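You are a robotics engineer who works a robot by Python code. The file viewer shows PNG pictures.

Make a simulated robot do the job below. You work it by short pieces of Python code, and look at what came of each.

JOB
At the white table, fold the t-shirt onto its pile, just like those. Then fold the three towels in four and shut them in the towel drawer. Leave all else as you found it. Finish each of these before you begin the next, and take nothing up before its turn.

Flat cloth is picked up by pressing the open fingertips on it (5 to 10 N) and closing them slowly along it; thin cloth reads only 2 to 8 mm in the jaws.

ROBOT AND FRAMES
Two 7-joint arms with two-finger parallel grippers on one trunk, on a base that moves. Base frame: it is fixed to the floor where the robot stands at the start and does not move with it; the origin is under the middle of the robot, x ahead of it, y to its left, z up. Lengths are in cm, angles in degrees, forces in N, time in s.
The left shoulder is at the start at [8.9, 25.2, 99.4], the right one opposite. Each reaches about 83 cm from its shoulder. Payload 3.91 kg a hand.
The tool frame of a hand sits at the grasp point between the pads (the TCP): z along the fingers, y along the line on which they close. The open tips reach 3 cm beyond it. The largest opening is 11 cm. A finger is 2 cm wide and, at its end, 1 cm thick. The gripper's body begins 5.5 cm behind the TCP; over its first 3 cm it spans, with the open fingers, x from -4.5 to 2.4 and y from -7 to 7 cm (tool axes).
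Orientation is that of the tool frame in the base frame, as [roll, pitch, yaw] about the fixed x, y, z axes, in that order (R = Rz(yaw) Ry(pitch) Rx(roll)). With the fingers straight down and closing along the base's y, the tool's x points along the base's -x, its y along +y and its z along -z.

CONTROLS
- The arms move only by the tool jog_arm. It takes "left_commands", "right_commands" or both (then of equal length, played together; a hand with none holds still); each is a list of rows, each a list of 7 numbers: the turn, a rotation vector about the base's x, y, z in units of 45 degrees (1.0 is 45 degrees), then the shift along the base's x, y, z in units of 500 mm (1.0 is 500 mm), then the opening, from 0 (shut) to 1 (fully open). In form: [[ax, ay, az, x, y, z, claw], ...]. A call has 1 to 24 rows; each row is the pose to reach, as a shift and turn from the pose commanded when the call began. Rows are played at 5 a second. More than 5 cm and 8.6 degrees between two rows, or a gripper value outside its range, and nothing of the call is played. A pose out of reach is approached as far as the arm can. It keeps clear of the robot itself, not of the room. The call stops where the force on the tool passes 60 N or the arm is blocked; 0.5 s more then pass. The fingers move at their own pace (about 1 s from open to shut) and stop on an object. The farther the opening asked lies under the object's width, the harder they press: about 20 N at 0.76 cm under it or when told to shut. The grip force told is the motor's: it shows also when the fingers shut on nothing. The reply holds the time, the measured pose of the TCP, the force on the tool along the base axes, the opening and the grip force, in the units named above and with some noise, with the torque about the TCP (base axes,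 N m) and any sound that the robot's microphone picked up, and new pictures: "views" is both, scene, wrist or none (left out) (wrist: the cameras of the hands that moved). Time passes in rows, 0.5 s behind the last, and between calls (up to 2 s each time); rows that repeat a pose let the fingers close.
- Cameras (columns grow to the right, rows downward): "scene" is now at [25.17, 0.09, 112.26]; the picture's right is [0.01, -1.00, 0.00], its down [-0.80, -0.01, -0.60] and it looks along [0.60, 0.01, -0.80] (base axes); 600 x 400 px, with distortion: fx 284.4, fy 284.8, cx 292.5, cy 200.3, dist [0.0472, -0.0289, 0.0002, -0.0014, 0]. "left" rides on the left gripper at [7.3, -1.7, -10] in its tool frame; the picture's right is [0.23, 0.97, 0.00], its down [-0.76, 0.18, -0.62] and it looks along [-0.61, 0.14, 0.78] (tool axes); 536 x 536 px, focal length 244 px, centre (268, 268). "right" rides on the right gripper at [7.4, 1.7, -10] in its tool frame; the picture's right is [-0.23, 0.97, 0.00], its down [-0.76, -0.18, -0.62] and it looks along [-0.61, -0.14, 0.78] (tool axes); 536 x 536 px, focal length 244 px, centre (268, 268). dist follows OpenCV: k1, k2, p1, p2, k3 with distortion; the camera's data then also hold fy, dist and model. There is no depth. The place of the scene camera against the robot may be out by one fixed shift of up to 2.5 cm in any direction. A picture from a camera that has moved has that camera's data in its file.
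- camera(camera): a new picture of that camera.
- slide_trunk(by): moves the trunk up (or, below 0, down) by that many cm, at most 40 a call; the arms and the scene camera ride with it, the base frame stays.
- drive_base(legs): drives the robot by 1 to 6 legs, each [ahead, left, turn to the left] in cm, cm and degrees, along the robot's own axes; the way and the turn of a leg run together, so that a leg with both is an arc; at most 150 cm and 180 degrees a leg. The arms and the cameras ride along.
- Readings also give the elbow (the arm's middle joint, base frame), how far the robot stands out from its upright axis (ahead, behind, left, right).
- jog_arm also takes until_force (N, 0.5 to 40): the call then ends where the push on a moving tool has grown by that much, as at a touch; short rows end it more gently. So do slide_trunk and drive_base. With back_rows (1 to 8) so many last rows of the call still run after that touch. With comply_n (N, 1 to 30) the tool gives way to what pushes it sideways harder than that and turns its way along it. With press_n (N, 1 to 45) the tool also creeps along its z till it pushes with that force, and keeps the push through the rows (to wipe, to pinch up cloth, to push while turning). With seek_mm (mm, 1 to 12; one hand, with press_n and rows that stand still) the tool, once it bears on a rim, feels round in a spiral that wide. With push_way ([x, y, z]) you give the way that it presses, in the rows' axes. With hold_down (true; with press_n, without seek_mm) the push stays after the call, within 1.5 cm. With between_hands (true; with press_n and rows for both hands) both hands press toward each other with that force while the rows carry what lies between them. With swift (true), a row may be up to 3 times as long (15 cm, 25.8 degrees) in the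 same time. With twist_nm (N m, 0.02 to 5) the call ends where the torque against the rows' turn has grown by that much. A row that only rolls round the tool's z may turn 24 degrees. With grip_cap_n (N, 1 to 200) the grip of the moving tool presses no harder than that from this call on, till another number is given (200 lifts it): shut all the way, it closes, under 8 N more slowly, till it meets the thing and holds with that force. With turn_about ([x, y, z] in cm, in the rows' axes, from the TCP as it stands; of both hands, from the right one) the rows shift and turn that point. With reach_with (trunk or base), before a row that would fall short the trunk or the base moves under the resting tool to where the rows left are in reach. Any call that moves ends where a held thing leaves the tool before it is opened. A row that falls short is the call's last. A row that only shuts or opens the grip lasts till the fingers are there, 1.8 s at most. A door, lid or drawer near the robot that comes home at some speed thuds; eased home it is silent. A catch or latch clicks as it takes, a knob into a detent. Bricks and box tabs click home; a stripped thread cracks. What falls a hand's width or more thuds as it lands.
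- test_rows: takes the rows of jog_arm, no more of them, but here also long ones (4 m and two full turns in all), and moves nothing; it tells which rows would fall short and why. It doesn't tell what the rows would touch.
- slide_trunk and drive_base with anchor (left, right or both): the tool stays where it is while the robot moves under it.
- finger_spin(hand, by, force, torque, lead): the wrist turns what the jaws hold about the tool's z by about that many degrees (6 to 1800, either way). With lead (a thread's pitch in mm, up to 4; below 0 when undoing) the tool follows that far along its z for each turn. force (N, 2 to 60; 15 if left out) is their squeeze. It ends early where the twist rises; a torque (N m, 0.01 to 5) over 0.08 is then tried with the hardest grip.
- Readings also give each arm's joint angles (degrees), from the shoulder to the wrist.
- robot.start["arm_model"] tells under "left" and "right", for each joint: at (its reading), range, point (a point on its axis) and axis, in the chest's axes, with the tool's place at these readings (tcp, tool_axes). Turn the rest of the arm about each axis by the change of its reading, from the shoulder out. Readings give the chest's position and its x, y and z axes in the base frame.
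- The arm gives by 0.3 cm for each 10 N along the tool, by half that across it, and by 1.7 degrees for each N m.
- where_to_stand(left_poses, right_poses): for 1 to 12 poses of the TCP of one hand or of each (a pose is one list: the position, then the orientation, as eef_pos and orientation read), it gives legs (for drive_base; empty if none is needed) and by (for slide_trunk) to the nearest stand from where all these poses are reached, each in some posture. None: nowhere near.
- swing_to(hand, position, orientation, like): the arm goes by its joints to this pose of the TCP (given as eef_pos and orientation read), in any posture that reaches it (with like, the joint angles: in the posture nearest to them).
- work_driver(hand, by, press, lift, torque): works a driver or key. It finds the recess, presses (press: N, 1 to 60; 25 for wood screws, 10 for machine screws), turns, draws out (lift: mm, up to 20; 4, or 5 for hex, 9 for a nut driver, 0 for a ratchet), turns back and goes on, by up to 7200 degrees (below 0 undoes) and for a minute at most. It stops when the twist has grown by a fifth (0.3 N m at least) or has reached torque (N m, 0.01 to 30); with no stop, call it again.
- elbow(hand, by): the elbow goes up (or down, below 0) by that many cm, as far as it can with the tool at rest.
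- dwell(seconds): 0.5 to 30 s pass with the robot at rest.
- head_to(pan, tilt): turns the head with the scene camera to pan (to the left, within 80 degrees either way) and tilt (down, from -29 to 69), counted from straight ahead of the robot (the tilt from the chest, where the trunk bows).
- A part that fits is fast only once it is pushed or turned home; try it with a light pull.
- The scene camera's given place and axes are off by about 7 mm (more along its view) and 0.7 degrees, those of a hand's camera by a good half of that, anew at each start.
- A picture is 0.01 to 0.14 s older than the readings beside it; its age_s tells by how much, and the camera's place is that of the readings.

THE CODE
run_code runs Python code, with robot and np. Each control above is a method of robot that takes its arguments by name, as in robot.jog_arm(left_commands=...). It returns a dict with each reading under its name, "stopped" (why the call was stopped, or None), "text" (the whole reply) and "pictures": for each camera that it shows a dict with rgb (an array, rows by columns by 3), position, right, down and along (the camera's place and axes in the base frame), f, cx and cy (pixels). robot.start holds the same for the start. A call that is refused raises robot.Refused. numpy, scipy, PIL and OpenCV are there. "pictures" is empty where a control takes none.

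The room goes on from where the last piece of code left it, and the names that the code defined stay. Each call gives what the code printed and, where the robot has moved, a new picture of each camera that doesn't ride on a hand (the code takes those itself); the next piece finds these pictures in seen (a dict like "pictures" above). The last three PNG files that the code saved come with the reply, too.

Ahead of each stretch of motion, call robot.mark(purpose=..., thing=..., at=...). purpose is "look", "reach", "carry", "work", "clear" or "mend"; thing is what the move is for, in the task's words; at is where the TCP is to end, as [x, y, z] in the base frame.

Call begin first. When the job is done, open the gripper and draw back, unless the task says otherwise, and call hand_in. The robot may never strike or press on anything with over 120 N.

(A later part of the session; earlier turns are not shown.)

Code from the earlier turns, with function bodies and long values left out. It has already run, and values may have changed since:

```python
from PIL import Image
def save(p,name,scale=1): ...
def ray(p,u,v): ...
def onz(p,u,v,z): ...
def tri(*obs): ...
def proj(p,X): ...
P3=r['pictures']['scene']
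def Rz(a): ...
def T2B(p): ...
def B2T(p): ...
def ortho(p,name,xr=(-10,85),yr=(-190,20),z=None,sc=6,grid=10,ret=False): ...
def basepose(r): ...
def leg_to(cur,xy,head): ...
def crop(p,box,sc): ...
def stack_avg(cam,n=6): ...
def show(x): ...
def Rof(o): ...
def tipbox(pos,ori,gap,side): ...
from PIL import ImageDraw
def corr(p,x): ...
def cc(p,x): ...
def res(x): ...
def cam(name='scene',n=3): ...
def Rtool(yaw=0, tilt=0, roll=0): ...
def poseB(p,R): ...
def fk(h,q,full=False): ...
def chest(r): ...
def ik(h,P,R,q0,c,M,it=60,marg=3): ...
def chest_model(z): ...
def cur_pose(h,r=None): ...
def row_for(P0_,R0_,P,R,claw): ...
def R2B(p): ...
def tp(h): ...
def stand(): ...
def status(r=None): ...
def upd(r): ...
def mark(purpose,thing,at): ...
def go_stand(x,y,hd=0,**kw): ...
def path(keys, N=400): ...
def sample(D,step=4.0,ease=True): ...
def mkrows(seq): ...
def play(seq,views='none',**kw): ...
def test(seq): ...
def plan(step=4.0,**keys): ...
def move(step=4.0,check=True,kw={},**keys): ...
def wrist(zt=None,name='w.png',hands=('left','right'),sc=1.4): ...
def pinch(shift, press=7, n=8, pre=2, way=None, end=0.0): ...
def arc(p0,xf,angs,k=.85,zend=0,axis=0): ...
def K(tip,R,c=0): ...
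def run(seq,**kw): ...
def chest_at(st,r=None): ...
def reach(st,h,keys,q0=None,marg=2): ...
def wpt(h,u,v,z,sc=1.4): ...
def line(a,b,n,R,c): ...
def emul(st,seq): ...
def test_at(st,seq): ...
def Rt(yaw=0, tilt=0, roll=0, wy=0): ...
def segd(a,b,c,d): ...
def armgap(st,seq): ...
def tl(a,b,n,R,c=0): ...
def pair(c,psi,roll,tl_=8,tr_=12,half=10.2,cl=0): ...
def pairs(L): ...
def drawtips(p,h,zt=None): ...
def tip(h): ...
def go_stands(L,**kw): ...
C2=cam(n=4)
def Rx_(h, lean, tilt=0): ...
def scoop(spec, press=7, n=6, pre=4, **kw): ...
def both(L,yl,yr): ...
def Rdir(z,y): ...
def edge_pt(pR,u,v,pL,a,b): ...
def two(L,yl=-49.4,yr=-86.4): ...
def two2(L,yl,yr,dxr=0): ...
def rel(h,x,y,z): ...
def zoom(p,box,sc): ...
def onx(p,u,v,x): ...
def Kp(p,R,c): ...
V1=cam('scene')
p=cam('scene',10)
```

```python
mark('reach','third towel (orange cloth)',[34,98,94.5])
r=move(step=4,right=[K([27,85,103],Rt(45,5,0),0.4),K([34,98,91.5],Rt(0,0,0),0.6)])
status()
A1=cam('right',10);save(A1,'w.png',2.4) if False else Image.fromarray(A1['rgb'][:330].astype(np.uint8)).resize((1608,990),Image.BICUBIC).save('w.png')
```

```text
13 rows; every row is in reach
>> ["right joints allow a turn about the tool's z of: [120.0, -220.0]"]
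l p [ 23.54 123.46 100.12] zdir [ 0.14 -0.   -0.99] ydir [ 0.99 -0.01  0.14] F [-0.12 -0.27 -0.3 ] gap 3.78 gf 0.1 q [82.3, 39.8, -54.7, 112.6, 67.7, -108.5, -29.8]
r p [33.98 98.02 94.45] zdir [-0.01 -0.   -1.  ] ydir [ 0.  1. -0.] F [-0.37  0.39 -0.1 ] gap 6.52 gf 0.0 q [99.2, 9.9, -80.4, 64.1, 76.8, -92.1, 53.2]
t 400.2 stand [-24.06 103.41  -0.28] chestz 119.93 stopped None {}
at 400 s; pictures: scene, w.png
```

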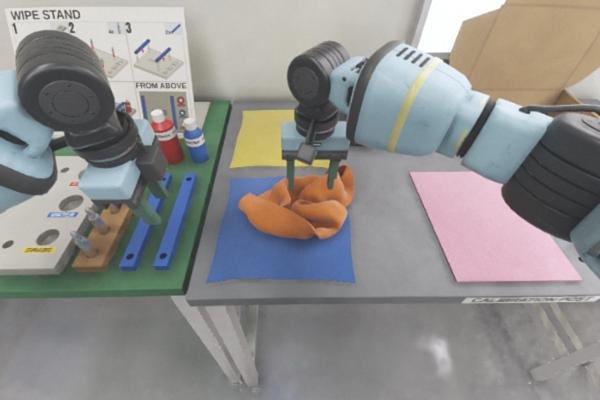

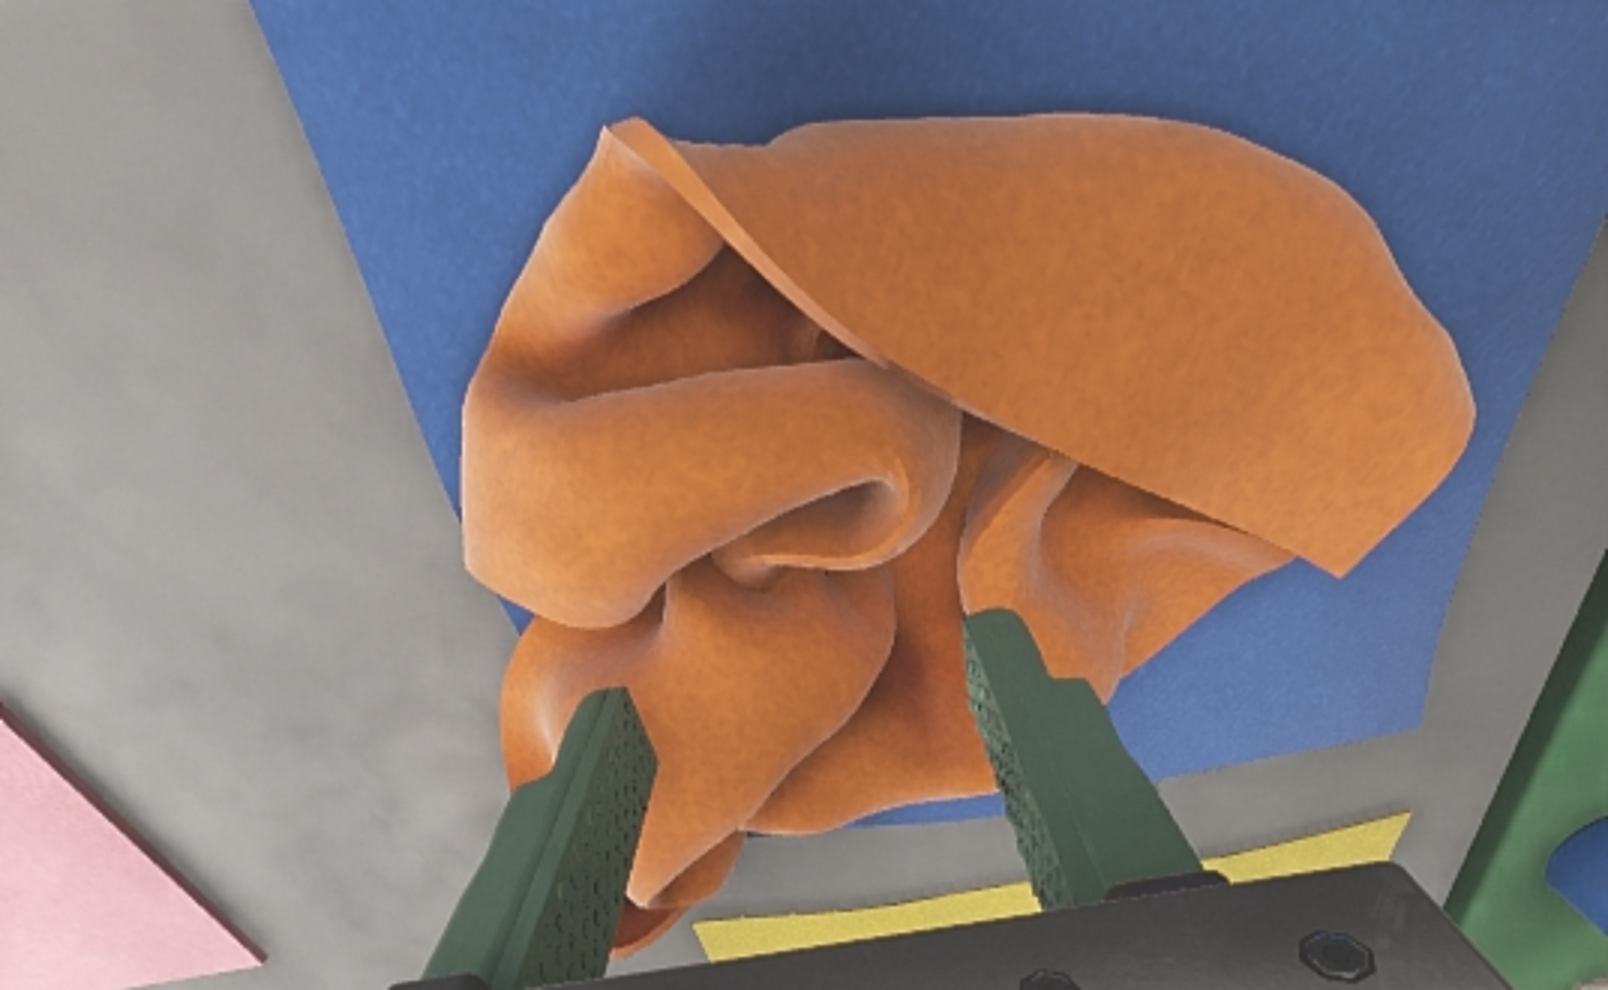

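```python
Image.fromarray(np.hstack([zoom(A1,(190,30,330,200),6),zoom(A1,(330,150,500,320),6)])).save('c.png')
p=cam('scene',6)
for nm,a,b in [('cornerL',(1340,577),(250.2,193.0)),('tipNear',(607,128),(319.7,239.3)),('farR',(640,905),(336,169.7))]:
    x,e=tri((A1,a[0]/3,a[1]/3),(p,*b));print(nm,np.round(B2T(x),2),np.round(e,2))
for nm,a,b in [('blue far-left',(1422,728),(231,179)),('yellow near-left',(1411,812),(230,168))]:
    x,e=tri((A1,a[0]/3,a[1]/3),(p,*b));print(nm,np.round(B2T(x),2),np.round(e,2))
```

```text
cornerL [ 35.45 110.76  88.4 ] [0.15 0.15]
tipNear [24.27 97.02 87.16] [0.23 0.23]
farR [39.89 92.3  90.56] [0.07 0.07]
blue far-left [ 42.85 116.16  85.46] [0.18 0.18]
yellow near-left [ 46.67 116.86  85.38] [0.08 0.08]
at 400 s; pictures: c.png
```

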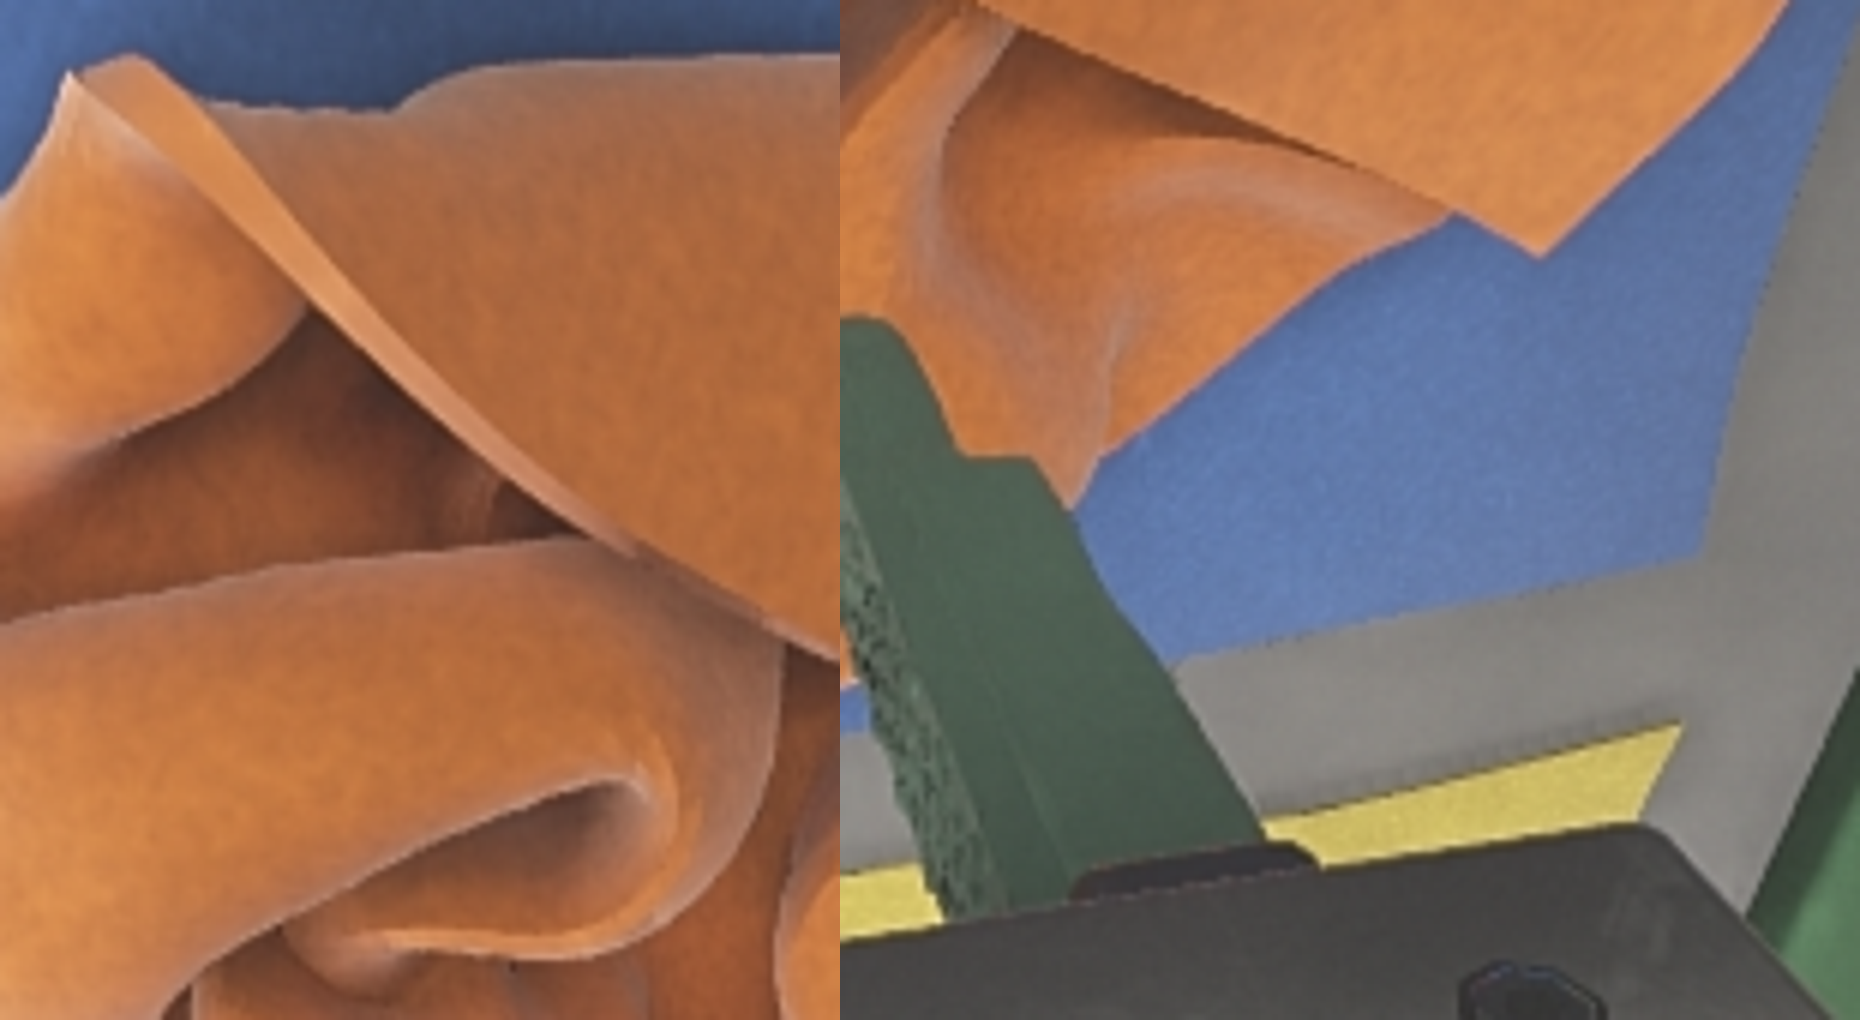

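```python
B1=cam('left',6)
Image.fromarray(np.hstack([zoom(B1,(200,200,380,340),5),zoom(p,(230,180,290,236),12)[:, :][:672].repeat(1,0) if False else np.array(Image.fromarray(zoom(p,(230,180,290,236),12)).resize((750,700)))])).save('c.png')
def curve_tri(pa,ptsa,pb,ptsb):
    ptsb=np.array(ptsb,float);s=np.linspace(0,len(ptsb)-1,200)
    Bq=np.c_[np.interp(s,range(len(ptsb)),ptsb[:,0]),np.interp(s,range(len(ptsb)),ptsb[:,1])]
    for a in ptsa:
        rs=[tri((pa,*a),(pb,*b)) for b in Bq];i=int(np.argmin([r_[1][0] for r_ in rs]))
        print(np.round(a,1),np.round(Bq[i],1),np.round(B2T(rs[i][0]),2),round(rs[i][1][0],2))
sc_=lambda L:[(225+u/10,150+v/10) for u,v in L]
print('edge1');curve_tri(A1,np.array([(1295,556),(1200,512),(1080,462),(960,403),(860,350),(760,270),(660,180)])/3,p,sc_([(252,430),(330,465),(450,505),(560,560),(660,600),(760,660),(840,725),(900,810),(945,885)]))
print('edge2');curve_tri(A1,np.array([(1380,545),(1420,505),(1455,468),(1475,415)])/3,p,sc_([(252,430),(200,460),(155,500),(138,540),(150,580),(200,630)]))
```

```text
edge1
[431.7 185.3] [254.  194.7] [ 34.87 109.86  88.3 ] 0.0
[400.  170.7] [265.3 198.9] [ 33.04 107.36  88.97] 0.0
[360. 154.] [277.6 204.3] [ 31.34 104.81  89.23] 0.01
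[320.  134.3] [289.2 209.3] [ 29.61 102.51  89.72] 0.01
[286.7 116.7] [297.6 214. ] [ 28.34 100.89  89.81] 0.01
[253.3  90. ] [305.4 219.6] [26.82 99.49 90.01] 0.0
[220.  60.] [312.3 227.2] [25.33 98.25 89.61] 0.01
edge2
[460.  181.7] [245.1 195.9] [ 35.16 111.88  87.82] 0.16
[473.3 168.3] [245.1 195.9] [ 33.77 111.55  89.26] 0.11
[485. 156.] [245.1 195.9] [ 32.75 111.31  90.29] 0.05
[491.7 138.3] [239.9 201.4] [ 32.39 112.44  88.99] 0.0
at 400 s; pictures: c.png
```

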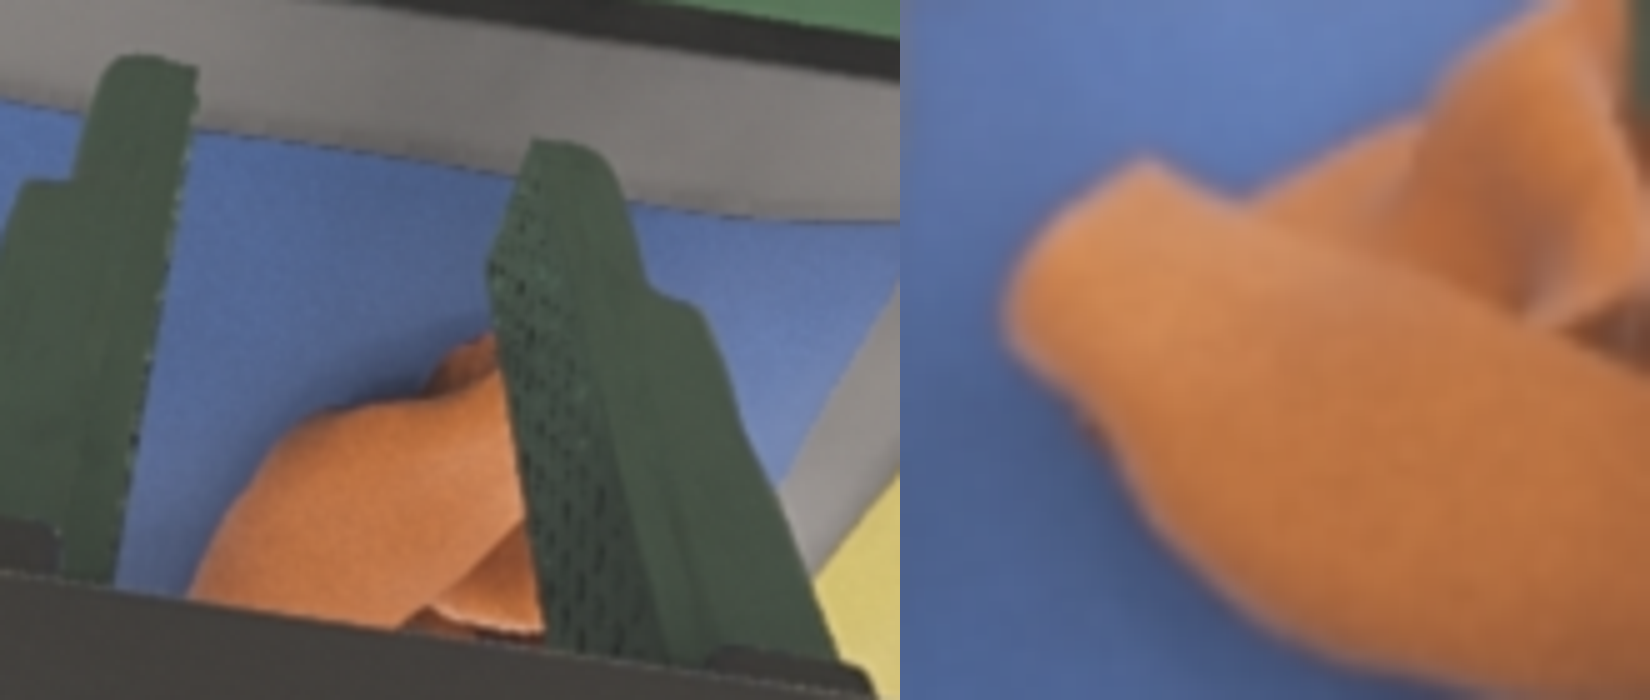

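```python
def Ry_(h,lean,yaw): return Rz(np.radians(yaw))@Rx_(h,lean)
RG=Ry_('left',-43,12)
print(np.round(RG,2))
for st in [(-24,103.4,0),(-19,103.4,0),(-15,103.4,0),(-12,103.4,0)]:
    test_at(st,{'left':[K([st[0]+48,113,98],Ry_('left',-20,6),0.4),K([35,110.7,95],RG,0.4),K([34.8,110.6,88.6],RG,0.4),K([32.3,110.1,88.6],RG,0.4),K([33,103,100],Ry_('left',-20,6),0),K([33,103,120],Ry_('left',0,0),0),K([33,103,136],Ry_('left',0,0),0)]})
```

```text
[[-0.21  0.72 -0.67]
 [ 0.98  0.15 -0.14]
 [ 0.   -0.68 -0.73]]
(-24, 103.4, 0) left hand would fall short: row 2, 3, 4, 5, 6, 7 (row 2: joint 6 at its end (1 is at the shoulder); short by 4.9 cm and 9.0 degrees; no clear posture reaches the last pose from here; it does with the base 20.0 cm ahead and 0.0 to the left; with reach_with the robot looks for a place from which the rows are in reach)
(-19, 103.4, 0) left hand would fall short: row 2, 3, 4, 5, 6, 7 (row 2: joint 6 at its end (1 is at the shoulder); short by 1.4 cm and 4.0 degrees; no clear posture reaches the last pose from here; it does with the base 10.0 cm ahead and 0.0 to the left; it does with the tool turned by [12.0, -27.0, 0.0] degrees about the base axes; with reach
(-15, 103.4, 0) left hand would fall short: row 5, 6, 7 (row 5: the arm would meet the other arm; short by 4.0 cm and 7.0 degrees; the last pose is in reach with the trunk moved by 5.0 cm; with reach_with the robot looks for a place from which the rows are in reach)
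(-12, 103.4, 0) left hand would fall short: row 7 (row 7: the arm would meet the robot's body; short by 0.3 cm and 0.0 degrees; the last pose is in reach with the trunk moved by 5.0 cm; with reach_with the robot looks for a place from which the rows are in reach)
at 400 s; pictures: scene
```

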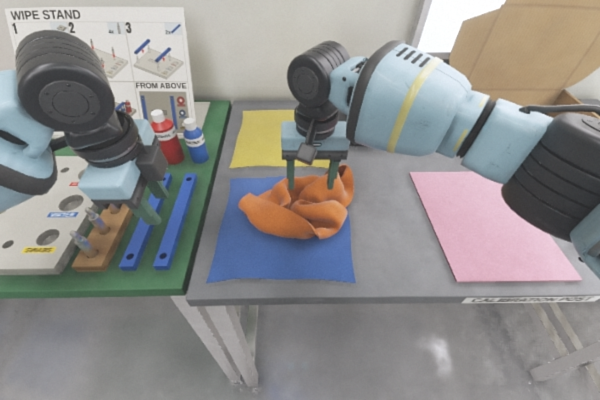

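```python
mark('reach','orange towel: free corner',[37.5,111,97])
r=move(step=4,left=[K([25,120,96],Ry_('left',-20,6),0.4),K([24.5,118.5,95],RG,0.4)],right=[K([26,86,101],Rt(35,5,0),0.4),K([15,73,104],Rx_('right',10),0.3)])
if r: go_stand(-13.5,96,0)
status()
p=cam('scene');save(p,'s.png',2)
wrist(None,'w.png',hands=('left',),sc=2)
```

```text
13 rows; every row is in reach
>> ["left joints allow a turn about the tool's z of: [130.0, -220.0]", "right joints allow a turn about the tool's z of: [200.0, -140.0]"]
l p [ 37.01 112.    97.19] zdir [-0.67 -0.15 -0.73] ydir [ 0.71  0.15 -0.68] F [ 0.27 -0.12  0.6 ] gap 4.39 gf 0.0 q [100.8, 19.7, -86.5, 54.6, 115.7, -113.4, -37.3]
r p [ 25.14  65.96 107.05] zdir [ 0.17  0.01 -0.98] ydir [-0.98 -0.01 -0.17] F [-0.51  0.34  0.1 ] gap 3.24 gf 0.1 q [103.2, 69.8, -68.7, 131.6, 89.2, -97.5, -29.7]
t 405.2 stand [-13.4   95.8    0.22] chestz 120.08 stopped None {}
at 405 s; pictures: scene, s.png, w.png
```

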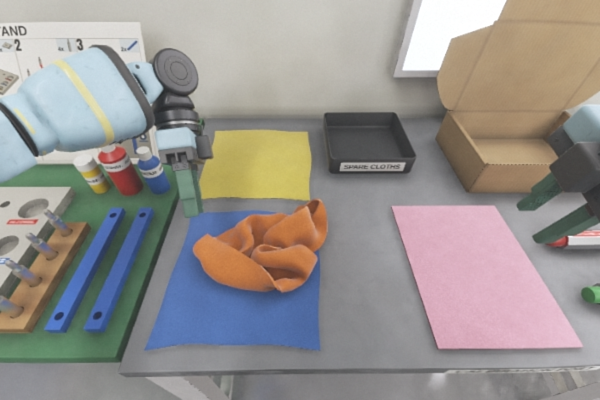

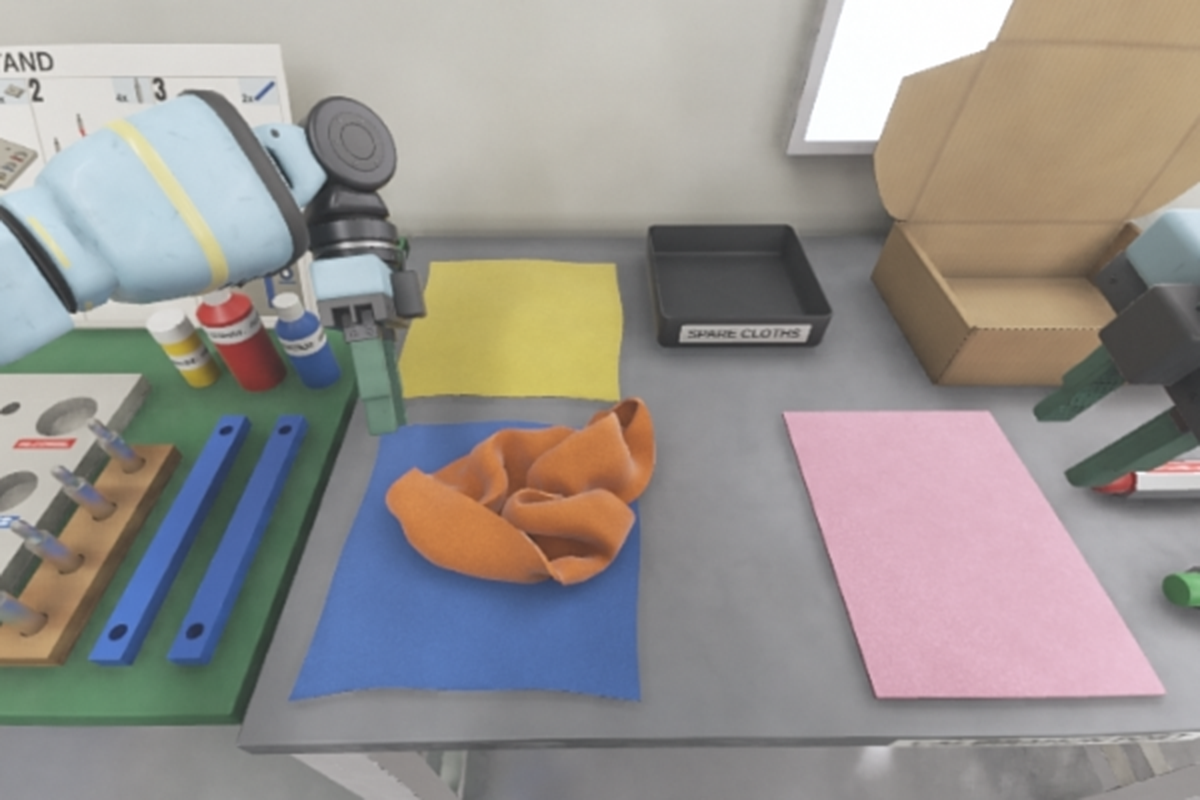

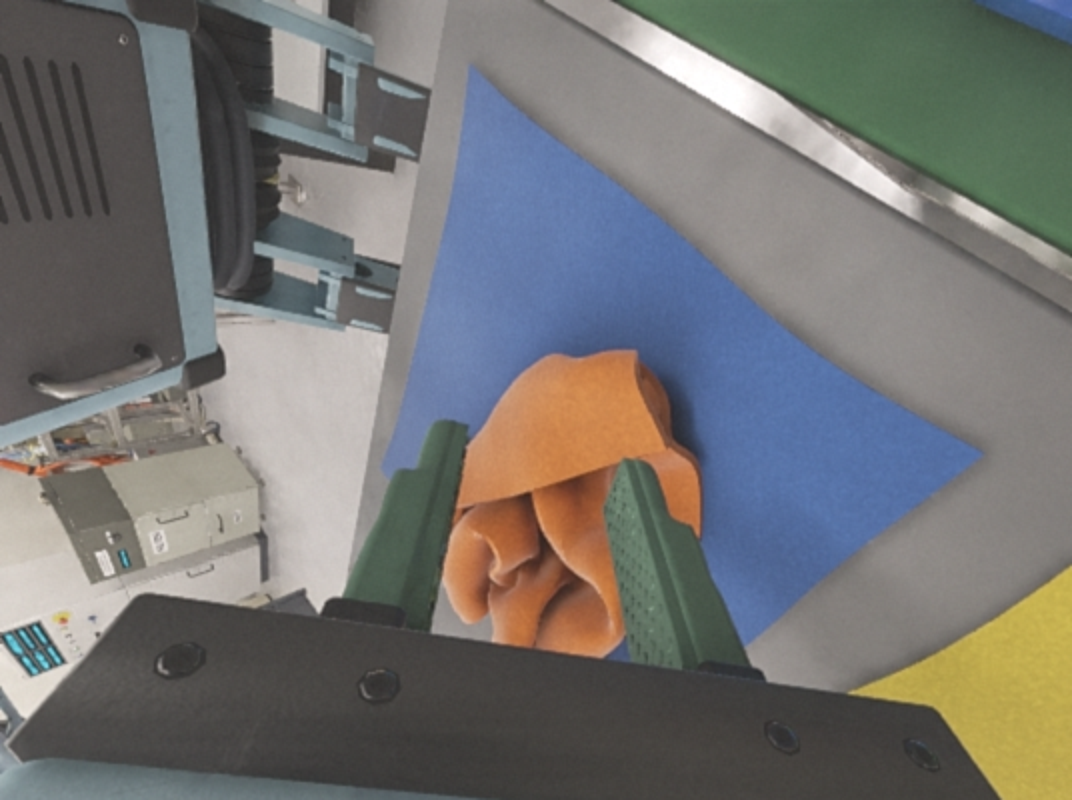

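```python
B2=cam('left',10)
Image.fromarray(zoom(B2,(250,160,370,280),9)).save('c.png')
for nm,a,b in [('corner',(666,448),(1340/3,577/3)),('e2bend',(637,352),(1475/3,415/3))]:
    x,e=tri((B2,a[0]/2,a[1]/2),(A1,*b));print(nm,np.round(B2T(x),2),np.round(e,2))
x,e=tri((B2,333,224),(p,207,233.5));print(np.round(B2T(x),2),np.round(e,2))
x,e=tri((B2,491,227.5),(p,191,212.5));print('blue',np.round(B2T(x),2),np.round(e,2))
x,e=tri((B2,236,32.5),(p,145.5,350));print('blue',np.round(B2T(x),2),np.round(e,2))
```

```text
corner [ 35.75 111.23  87.96] [0.09 0.09]
e2bend [ 32.63 113.37  87.95] [0.19 0.19]
[ 35.75 111.16  87.93] [0.13 0.13]
blue [ 43.43 116.64  84.85] [0.11 0.11]
blue [ 16.78 117.35  85.11] [0.3 0.3]
at 405 s; pictures: c.png
```

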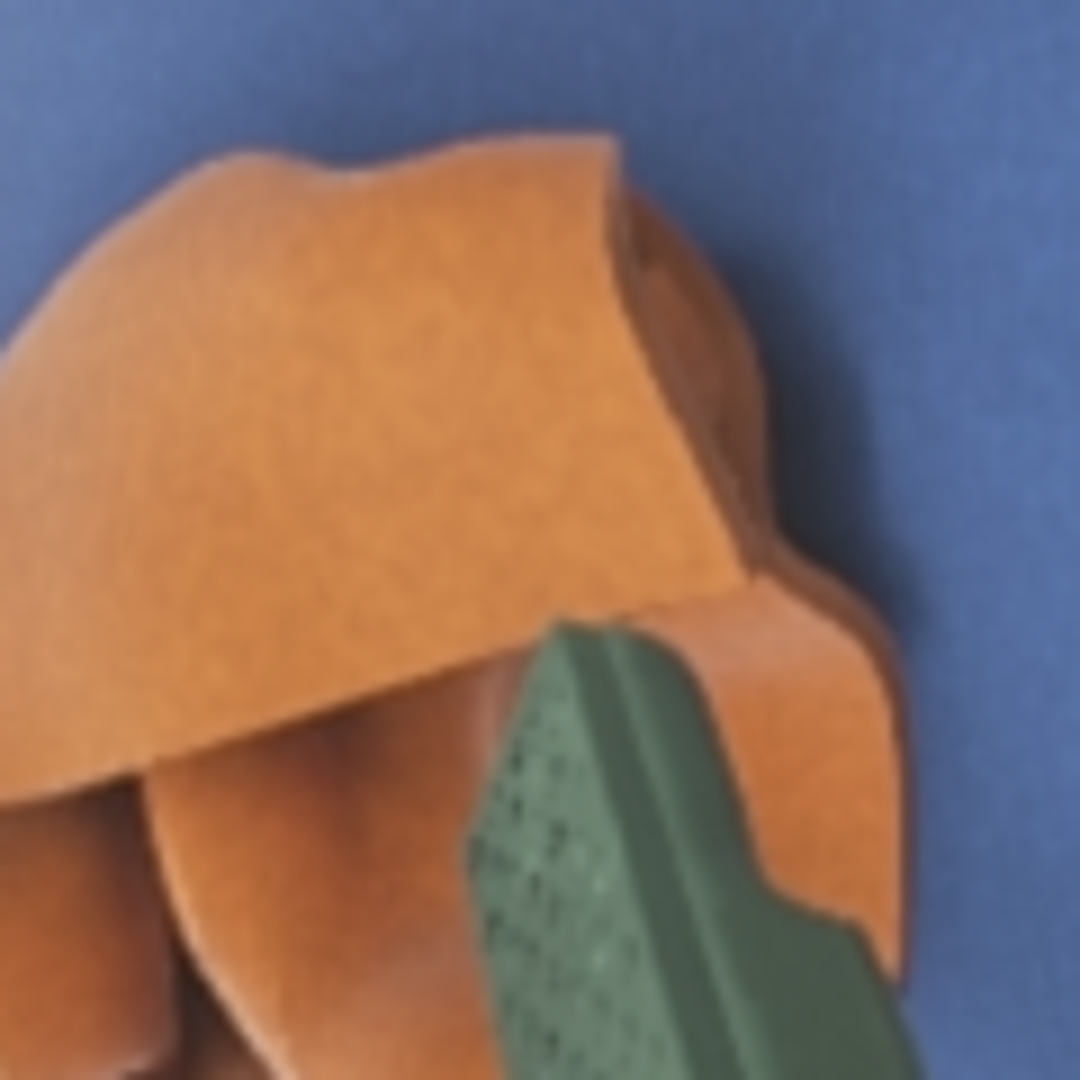

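```python
r=move(step=2,left=[K([35.4,111.2,91],RG,0.38),K([35.1,111.1,88.7],RG,0.38),K([33.5,110.8,88.55],RG,0.38)])
status()
B3=cam('left',6)
Image.fromarray(zoom(B3,(190,150,400,330),6)).save('c.png')
```

```text
6 rows; every row is in reach
>> ["left joints allow a turn about the tool's z of: [130.0, -220.0]"]
l p [ 35.52 111.16  90.71] zdir [-0.67 -0.15 -0.73] ydir [ 0.71  0.15 -0.68] F [0.71 0.12 0.4 ] gap 4.07 gf 0.0 q [95.5, 19.3, -89.2, 55.3, 113.5, -107.1, -39.4]
r p [ 25.21  65.92 107.  ] zdir [ 0.17  0.01 -0.98] ydir [-0.98 -0.01 -0.17] F [-0.41  0.3  -0.1 ] gap 3.24 gf 0.1 q [103.2, 69.8, -68.7, 131.6, 89.2, -97.5, -29.7]
t 406.9 stand [-13.38  95.79   0.22] chestz 120.06 stopped None {}
at 407 s; pictures: scene, c.png
```

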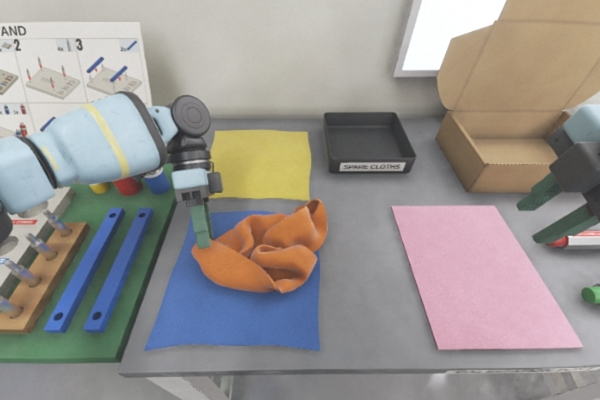

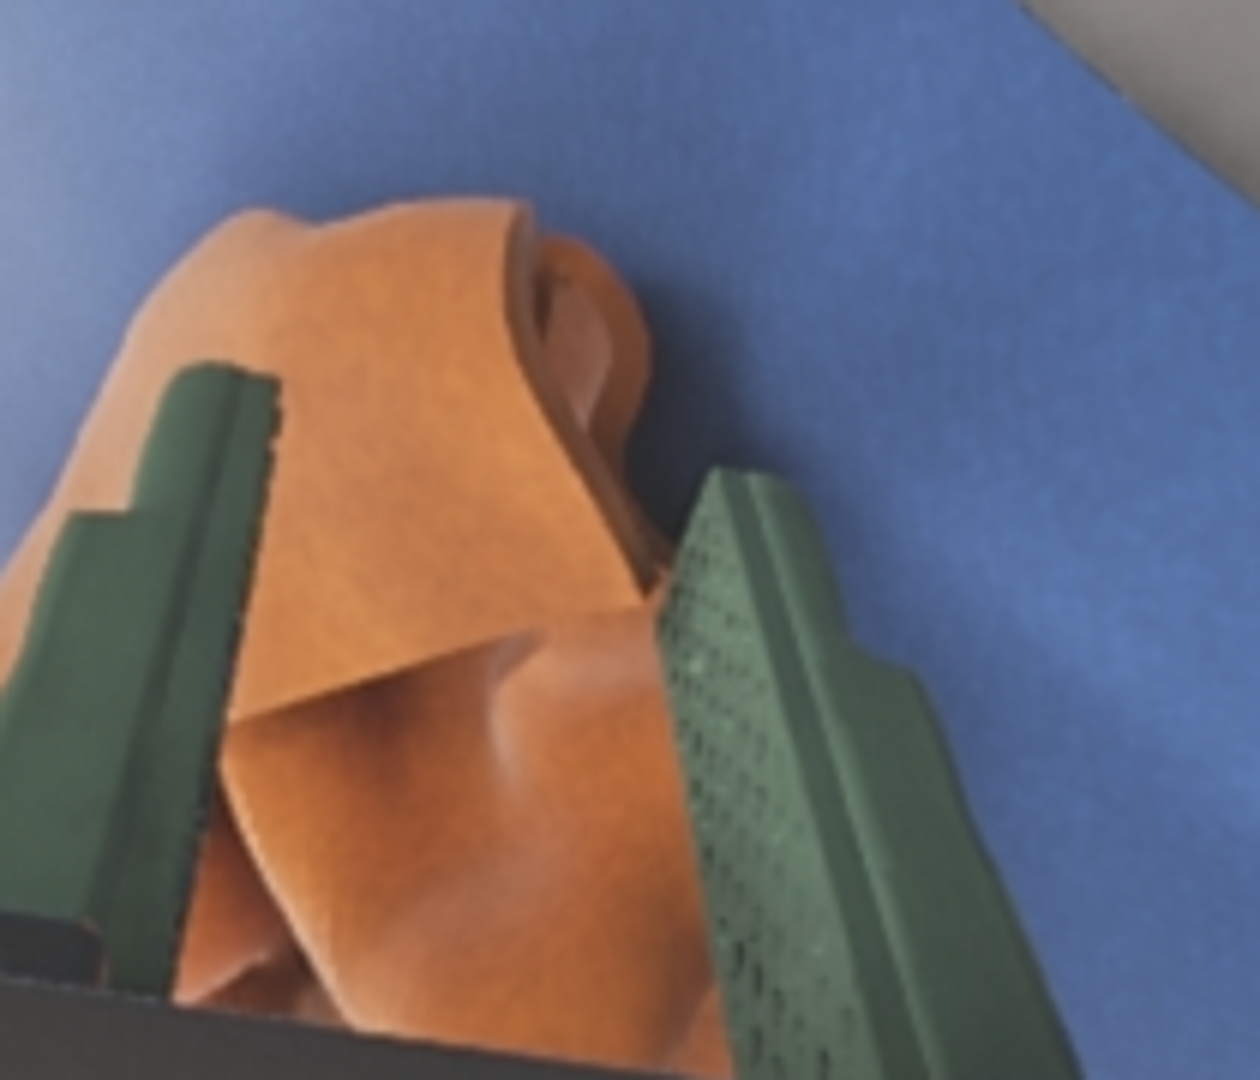

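```python
def tool_of(h,x): 
    P,R_=tp(h);return R_.T@(np.array(x)-P)
for nm,a,b in [('corner',(190+643/6,150+603/6),(250+752/9,160+582/9)),('e2',(190+522/6,150+205/6),(250+612/9,160+138/9)),('e1/ridge',(190+232/6,150+722/6),(250+150/9,160+765/9))]:
    x,e=tri((B3,*a),(B2,*b));print(nm,np.round(B2T(x),2),np.round(e,2),np.round(tool_of('left',B2T(x)),2))
x,e=tri((B3,190+643/6,150+603/6),(A1,1340/3,577/3));print(np.round(B2T(x),2),np.round(e,2),np.round(tool_of('left',B2T(x)),2))
P,R_=tp('left')
im=Image.open('c.png').convert('RGB');d=ImageDraw.Draw(im)
for sx in (-1,1):
    for sy in (-2.03,2.03):
        u,v=proj(B3,T2B(P+R_@np.array([sx,sy,3]))).ravel();u=(u-190+.5)*6;v=(v-150+.5)*6;d.ellipse([u-4,v-4,u+4,v+4],fill=(255,0,0))
im.save('c.png')
```

```text
corner [ 35.86 112.01  89.24] [0.24 0.24] [0.76 1.38 0.72]
e2 [ 33.04 114.19  89.5 ] [0.12 0.12] [ 3.49 -0.48  2.09]
e1/ridge [ 31.18 104.5   87.9 ] [0.06 0.06] [-5.57 -2.2   5.94]
[ 35.46 111.12  88.23] [0.24 0.24] [-0.02  1.65  1.85]
at 407 s; pictures: c.png
```

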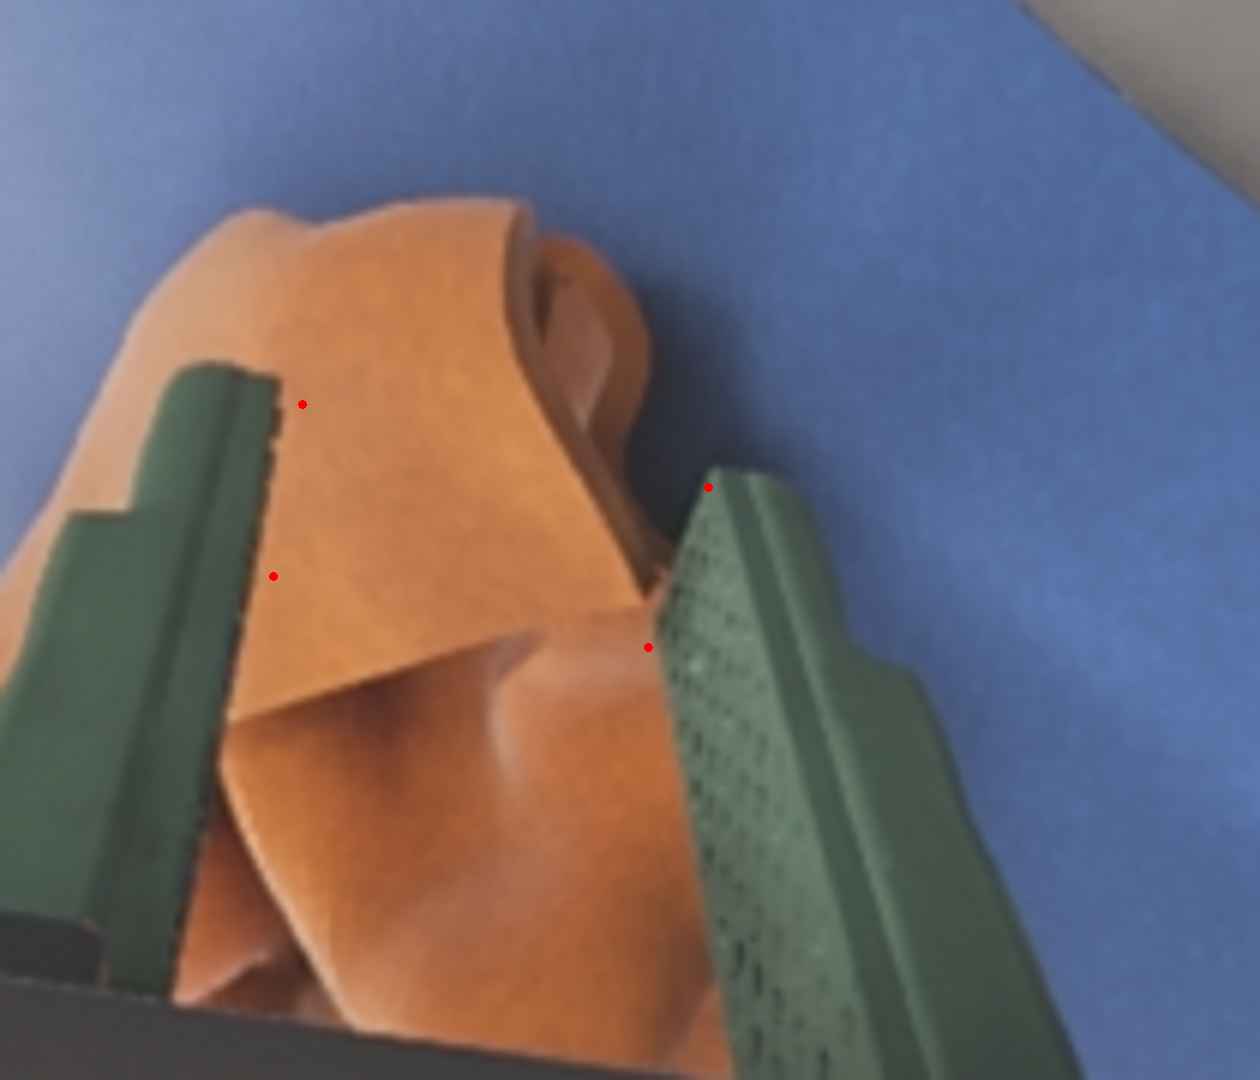

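```python
mark('work','orange towel: pinch the corner',[34.4,111,90.3])
a=np.array([33.5,110.8,88.55]);b=np.array([32.4,110.6,88.1])
seq={'left':[K(a+(b-a)*min(1,f*1.3),RG,0.38*(1-f)) for f in np.arange(1,7)/6]+[K(b,RG,0)]}
r=run(seq)
status()
B4=cam('left',6)
Image.fromarray(zoom(B4,(190,150,400,330),6)).save('c.png')
```

```text
7 rows; every row is in reach
>> ["left joints allow a turn about the tool's z of: [130.0, -220.0]"]
l p [ 34.43 111.04  90.3 ] zdir [-0.67 -0.13 -0.73] ydir [ 0.72  0.15 -0.68] F [ 0.59 -0.16  0.3 ] gap 0.29 gf 20.0 q [94.9, 20.7, -89.2, 59.3, 113.2, -106.2, -37.3]
r p [ 25.2   65.92 107.01] zdir [ 0.17  0.01 -0.98] ydir [-0.98 -0.01 -0.17] F [-0.33  0.48  0.1 ] gap 3.24 gf 0.1 q [103.2, 69.8, -68.7, 131.6, 89.2, -97.5, -29.7]
t 408.7 stand [-13.38  95.79   0.22] chestz 120.06 stopped None {}
at 409 s; pictures: scene, c.png
```

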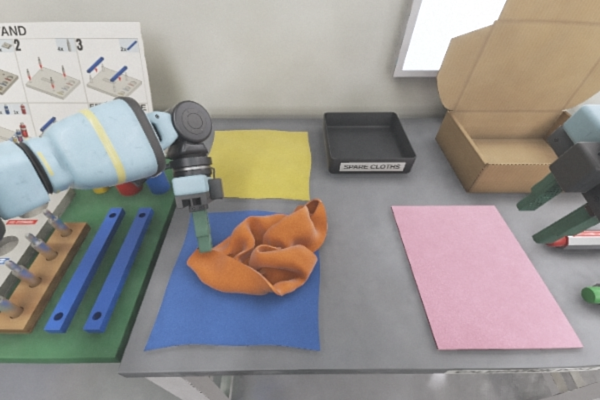

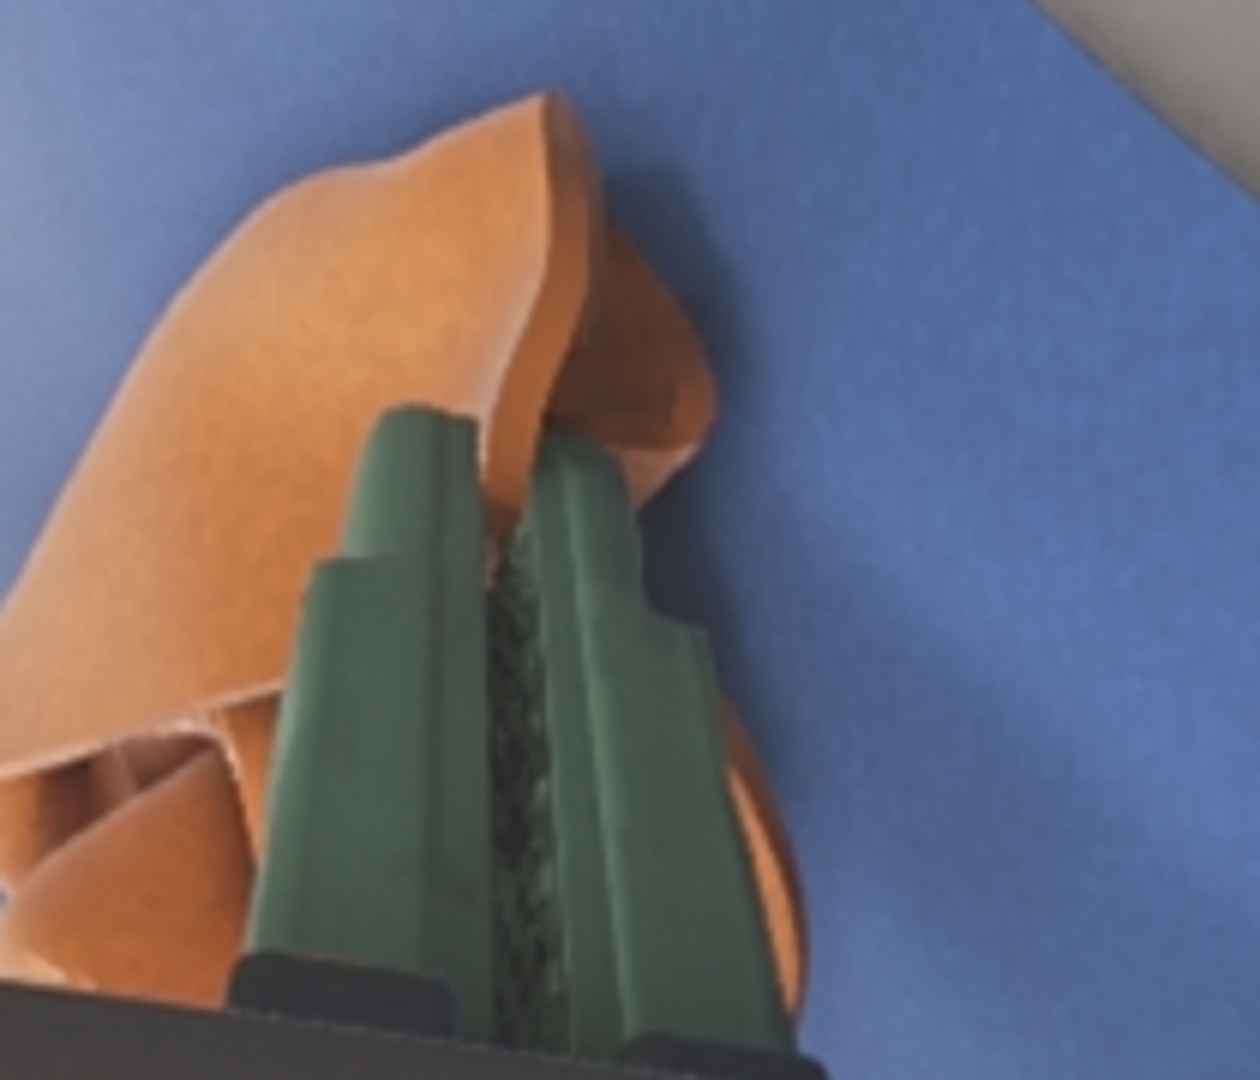

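```python
mark('carry','orange towel',[34,103,135])
r=move(step=2.5,left=[K([33,108.5,95],Ry_('left',-32,9),0),K([33.5,104,107],Ry_('left',-12,4),0),K([34,103,118],Ry_('left',0,0),0)])
status()
test(plan(3,left=[K([35,103,127],Ry_('left',12,0),0),K([36,103,135],Ry_('left',22,0),0)]))
wrist(None,'w.png',hands=('left',),sc=2)
```

```text
14 rows; every row is in reach
>> ["left joints allow a turn about the tool's z of: [150.0, -220.0]"]
l p [ 33.98 102.99 120.96] zdir [ 0. -0. -1.] ydir [ 1. -0.  0.] F [ 0.15 -0.4  -0.6 ] gap 0.29 gf 19.6 q [132.6, 19.6, -85.3, 85.9, 110.4, -103.1, -20.8]
r p [ 25.2   65.93 107.  ] zdir [ 0.17  0.   -0.99] ydir [-0.99 -0.01 -0.17] F [-0.46  0.21  0.  ] gap 3.24 gf 0.1 q [103.1, 69.8, -68.8, 131.6, 89.1, -97.4, -29.7]
t 412.1 stand [-13.38  95.79   0.22] chestz 120.14 stopped None {}
7 rows; every row is in reach
at 413 s; pictures: scene, w.png
```

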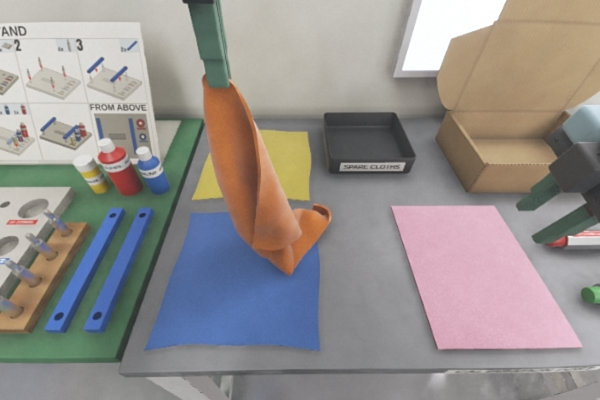

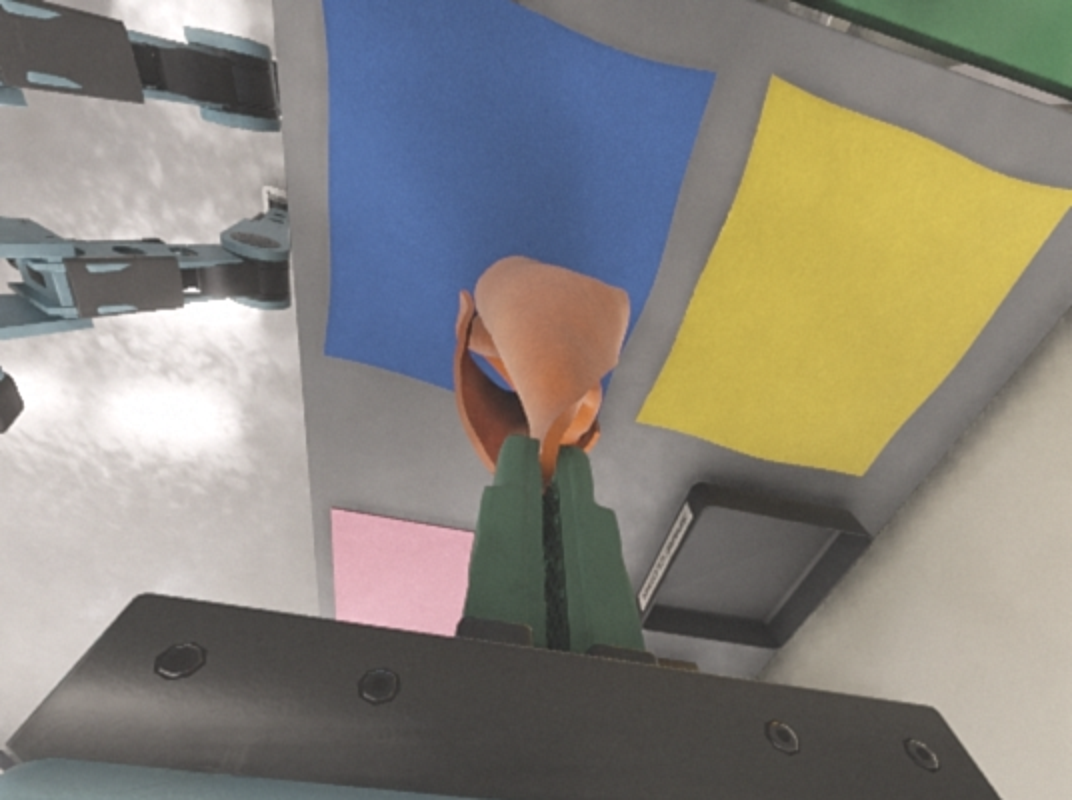

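```python
r=move(step=3,left=[K([35,101,127],Ry_('left',12,0),0),K([36,100,137],Ry_('left',24,0),0)])
status()
p=cam('scene');save(p,'s.png',2)
wrist(None,'w.png')
```

```text
8 rows; every row is in reach
>> ["left joints allow a turn about the tool's z of: [140.0, -210.0]"]
l p [ 34.79 100.06 139.78] zdir [ 0.41 -0.   -0.91] ydir [ 0.91 -0.    0.41] F [-0.56 -0.51 -0.7 ] gap 0.29 gf 19.5 q [153.5, 10.3, -84.4, 68.2, 104.8, -104.9, -29.3]
r p [ 25.2   65.93 107.  ] zdir [ 0.17  0.   -0.99] ydir [-0.99 -0.01 -0.17] F [-0.41  0.3   0.  ] gap 3.24 gf 0.0 q [103.2, 69.8, -68.7, 131.6, 89.1, -97.5, -29.7]
t 414.5 stand [-13.38  95.79   0.22] chestz 120.09 stopped None {}
at 417 s; pictures: scene, s.png, w.png
```

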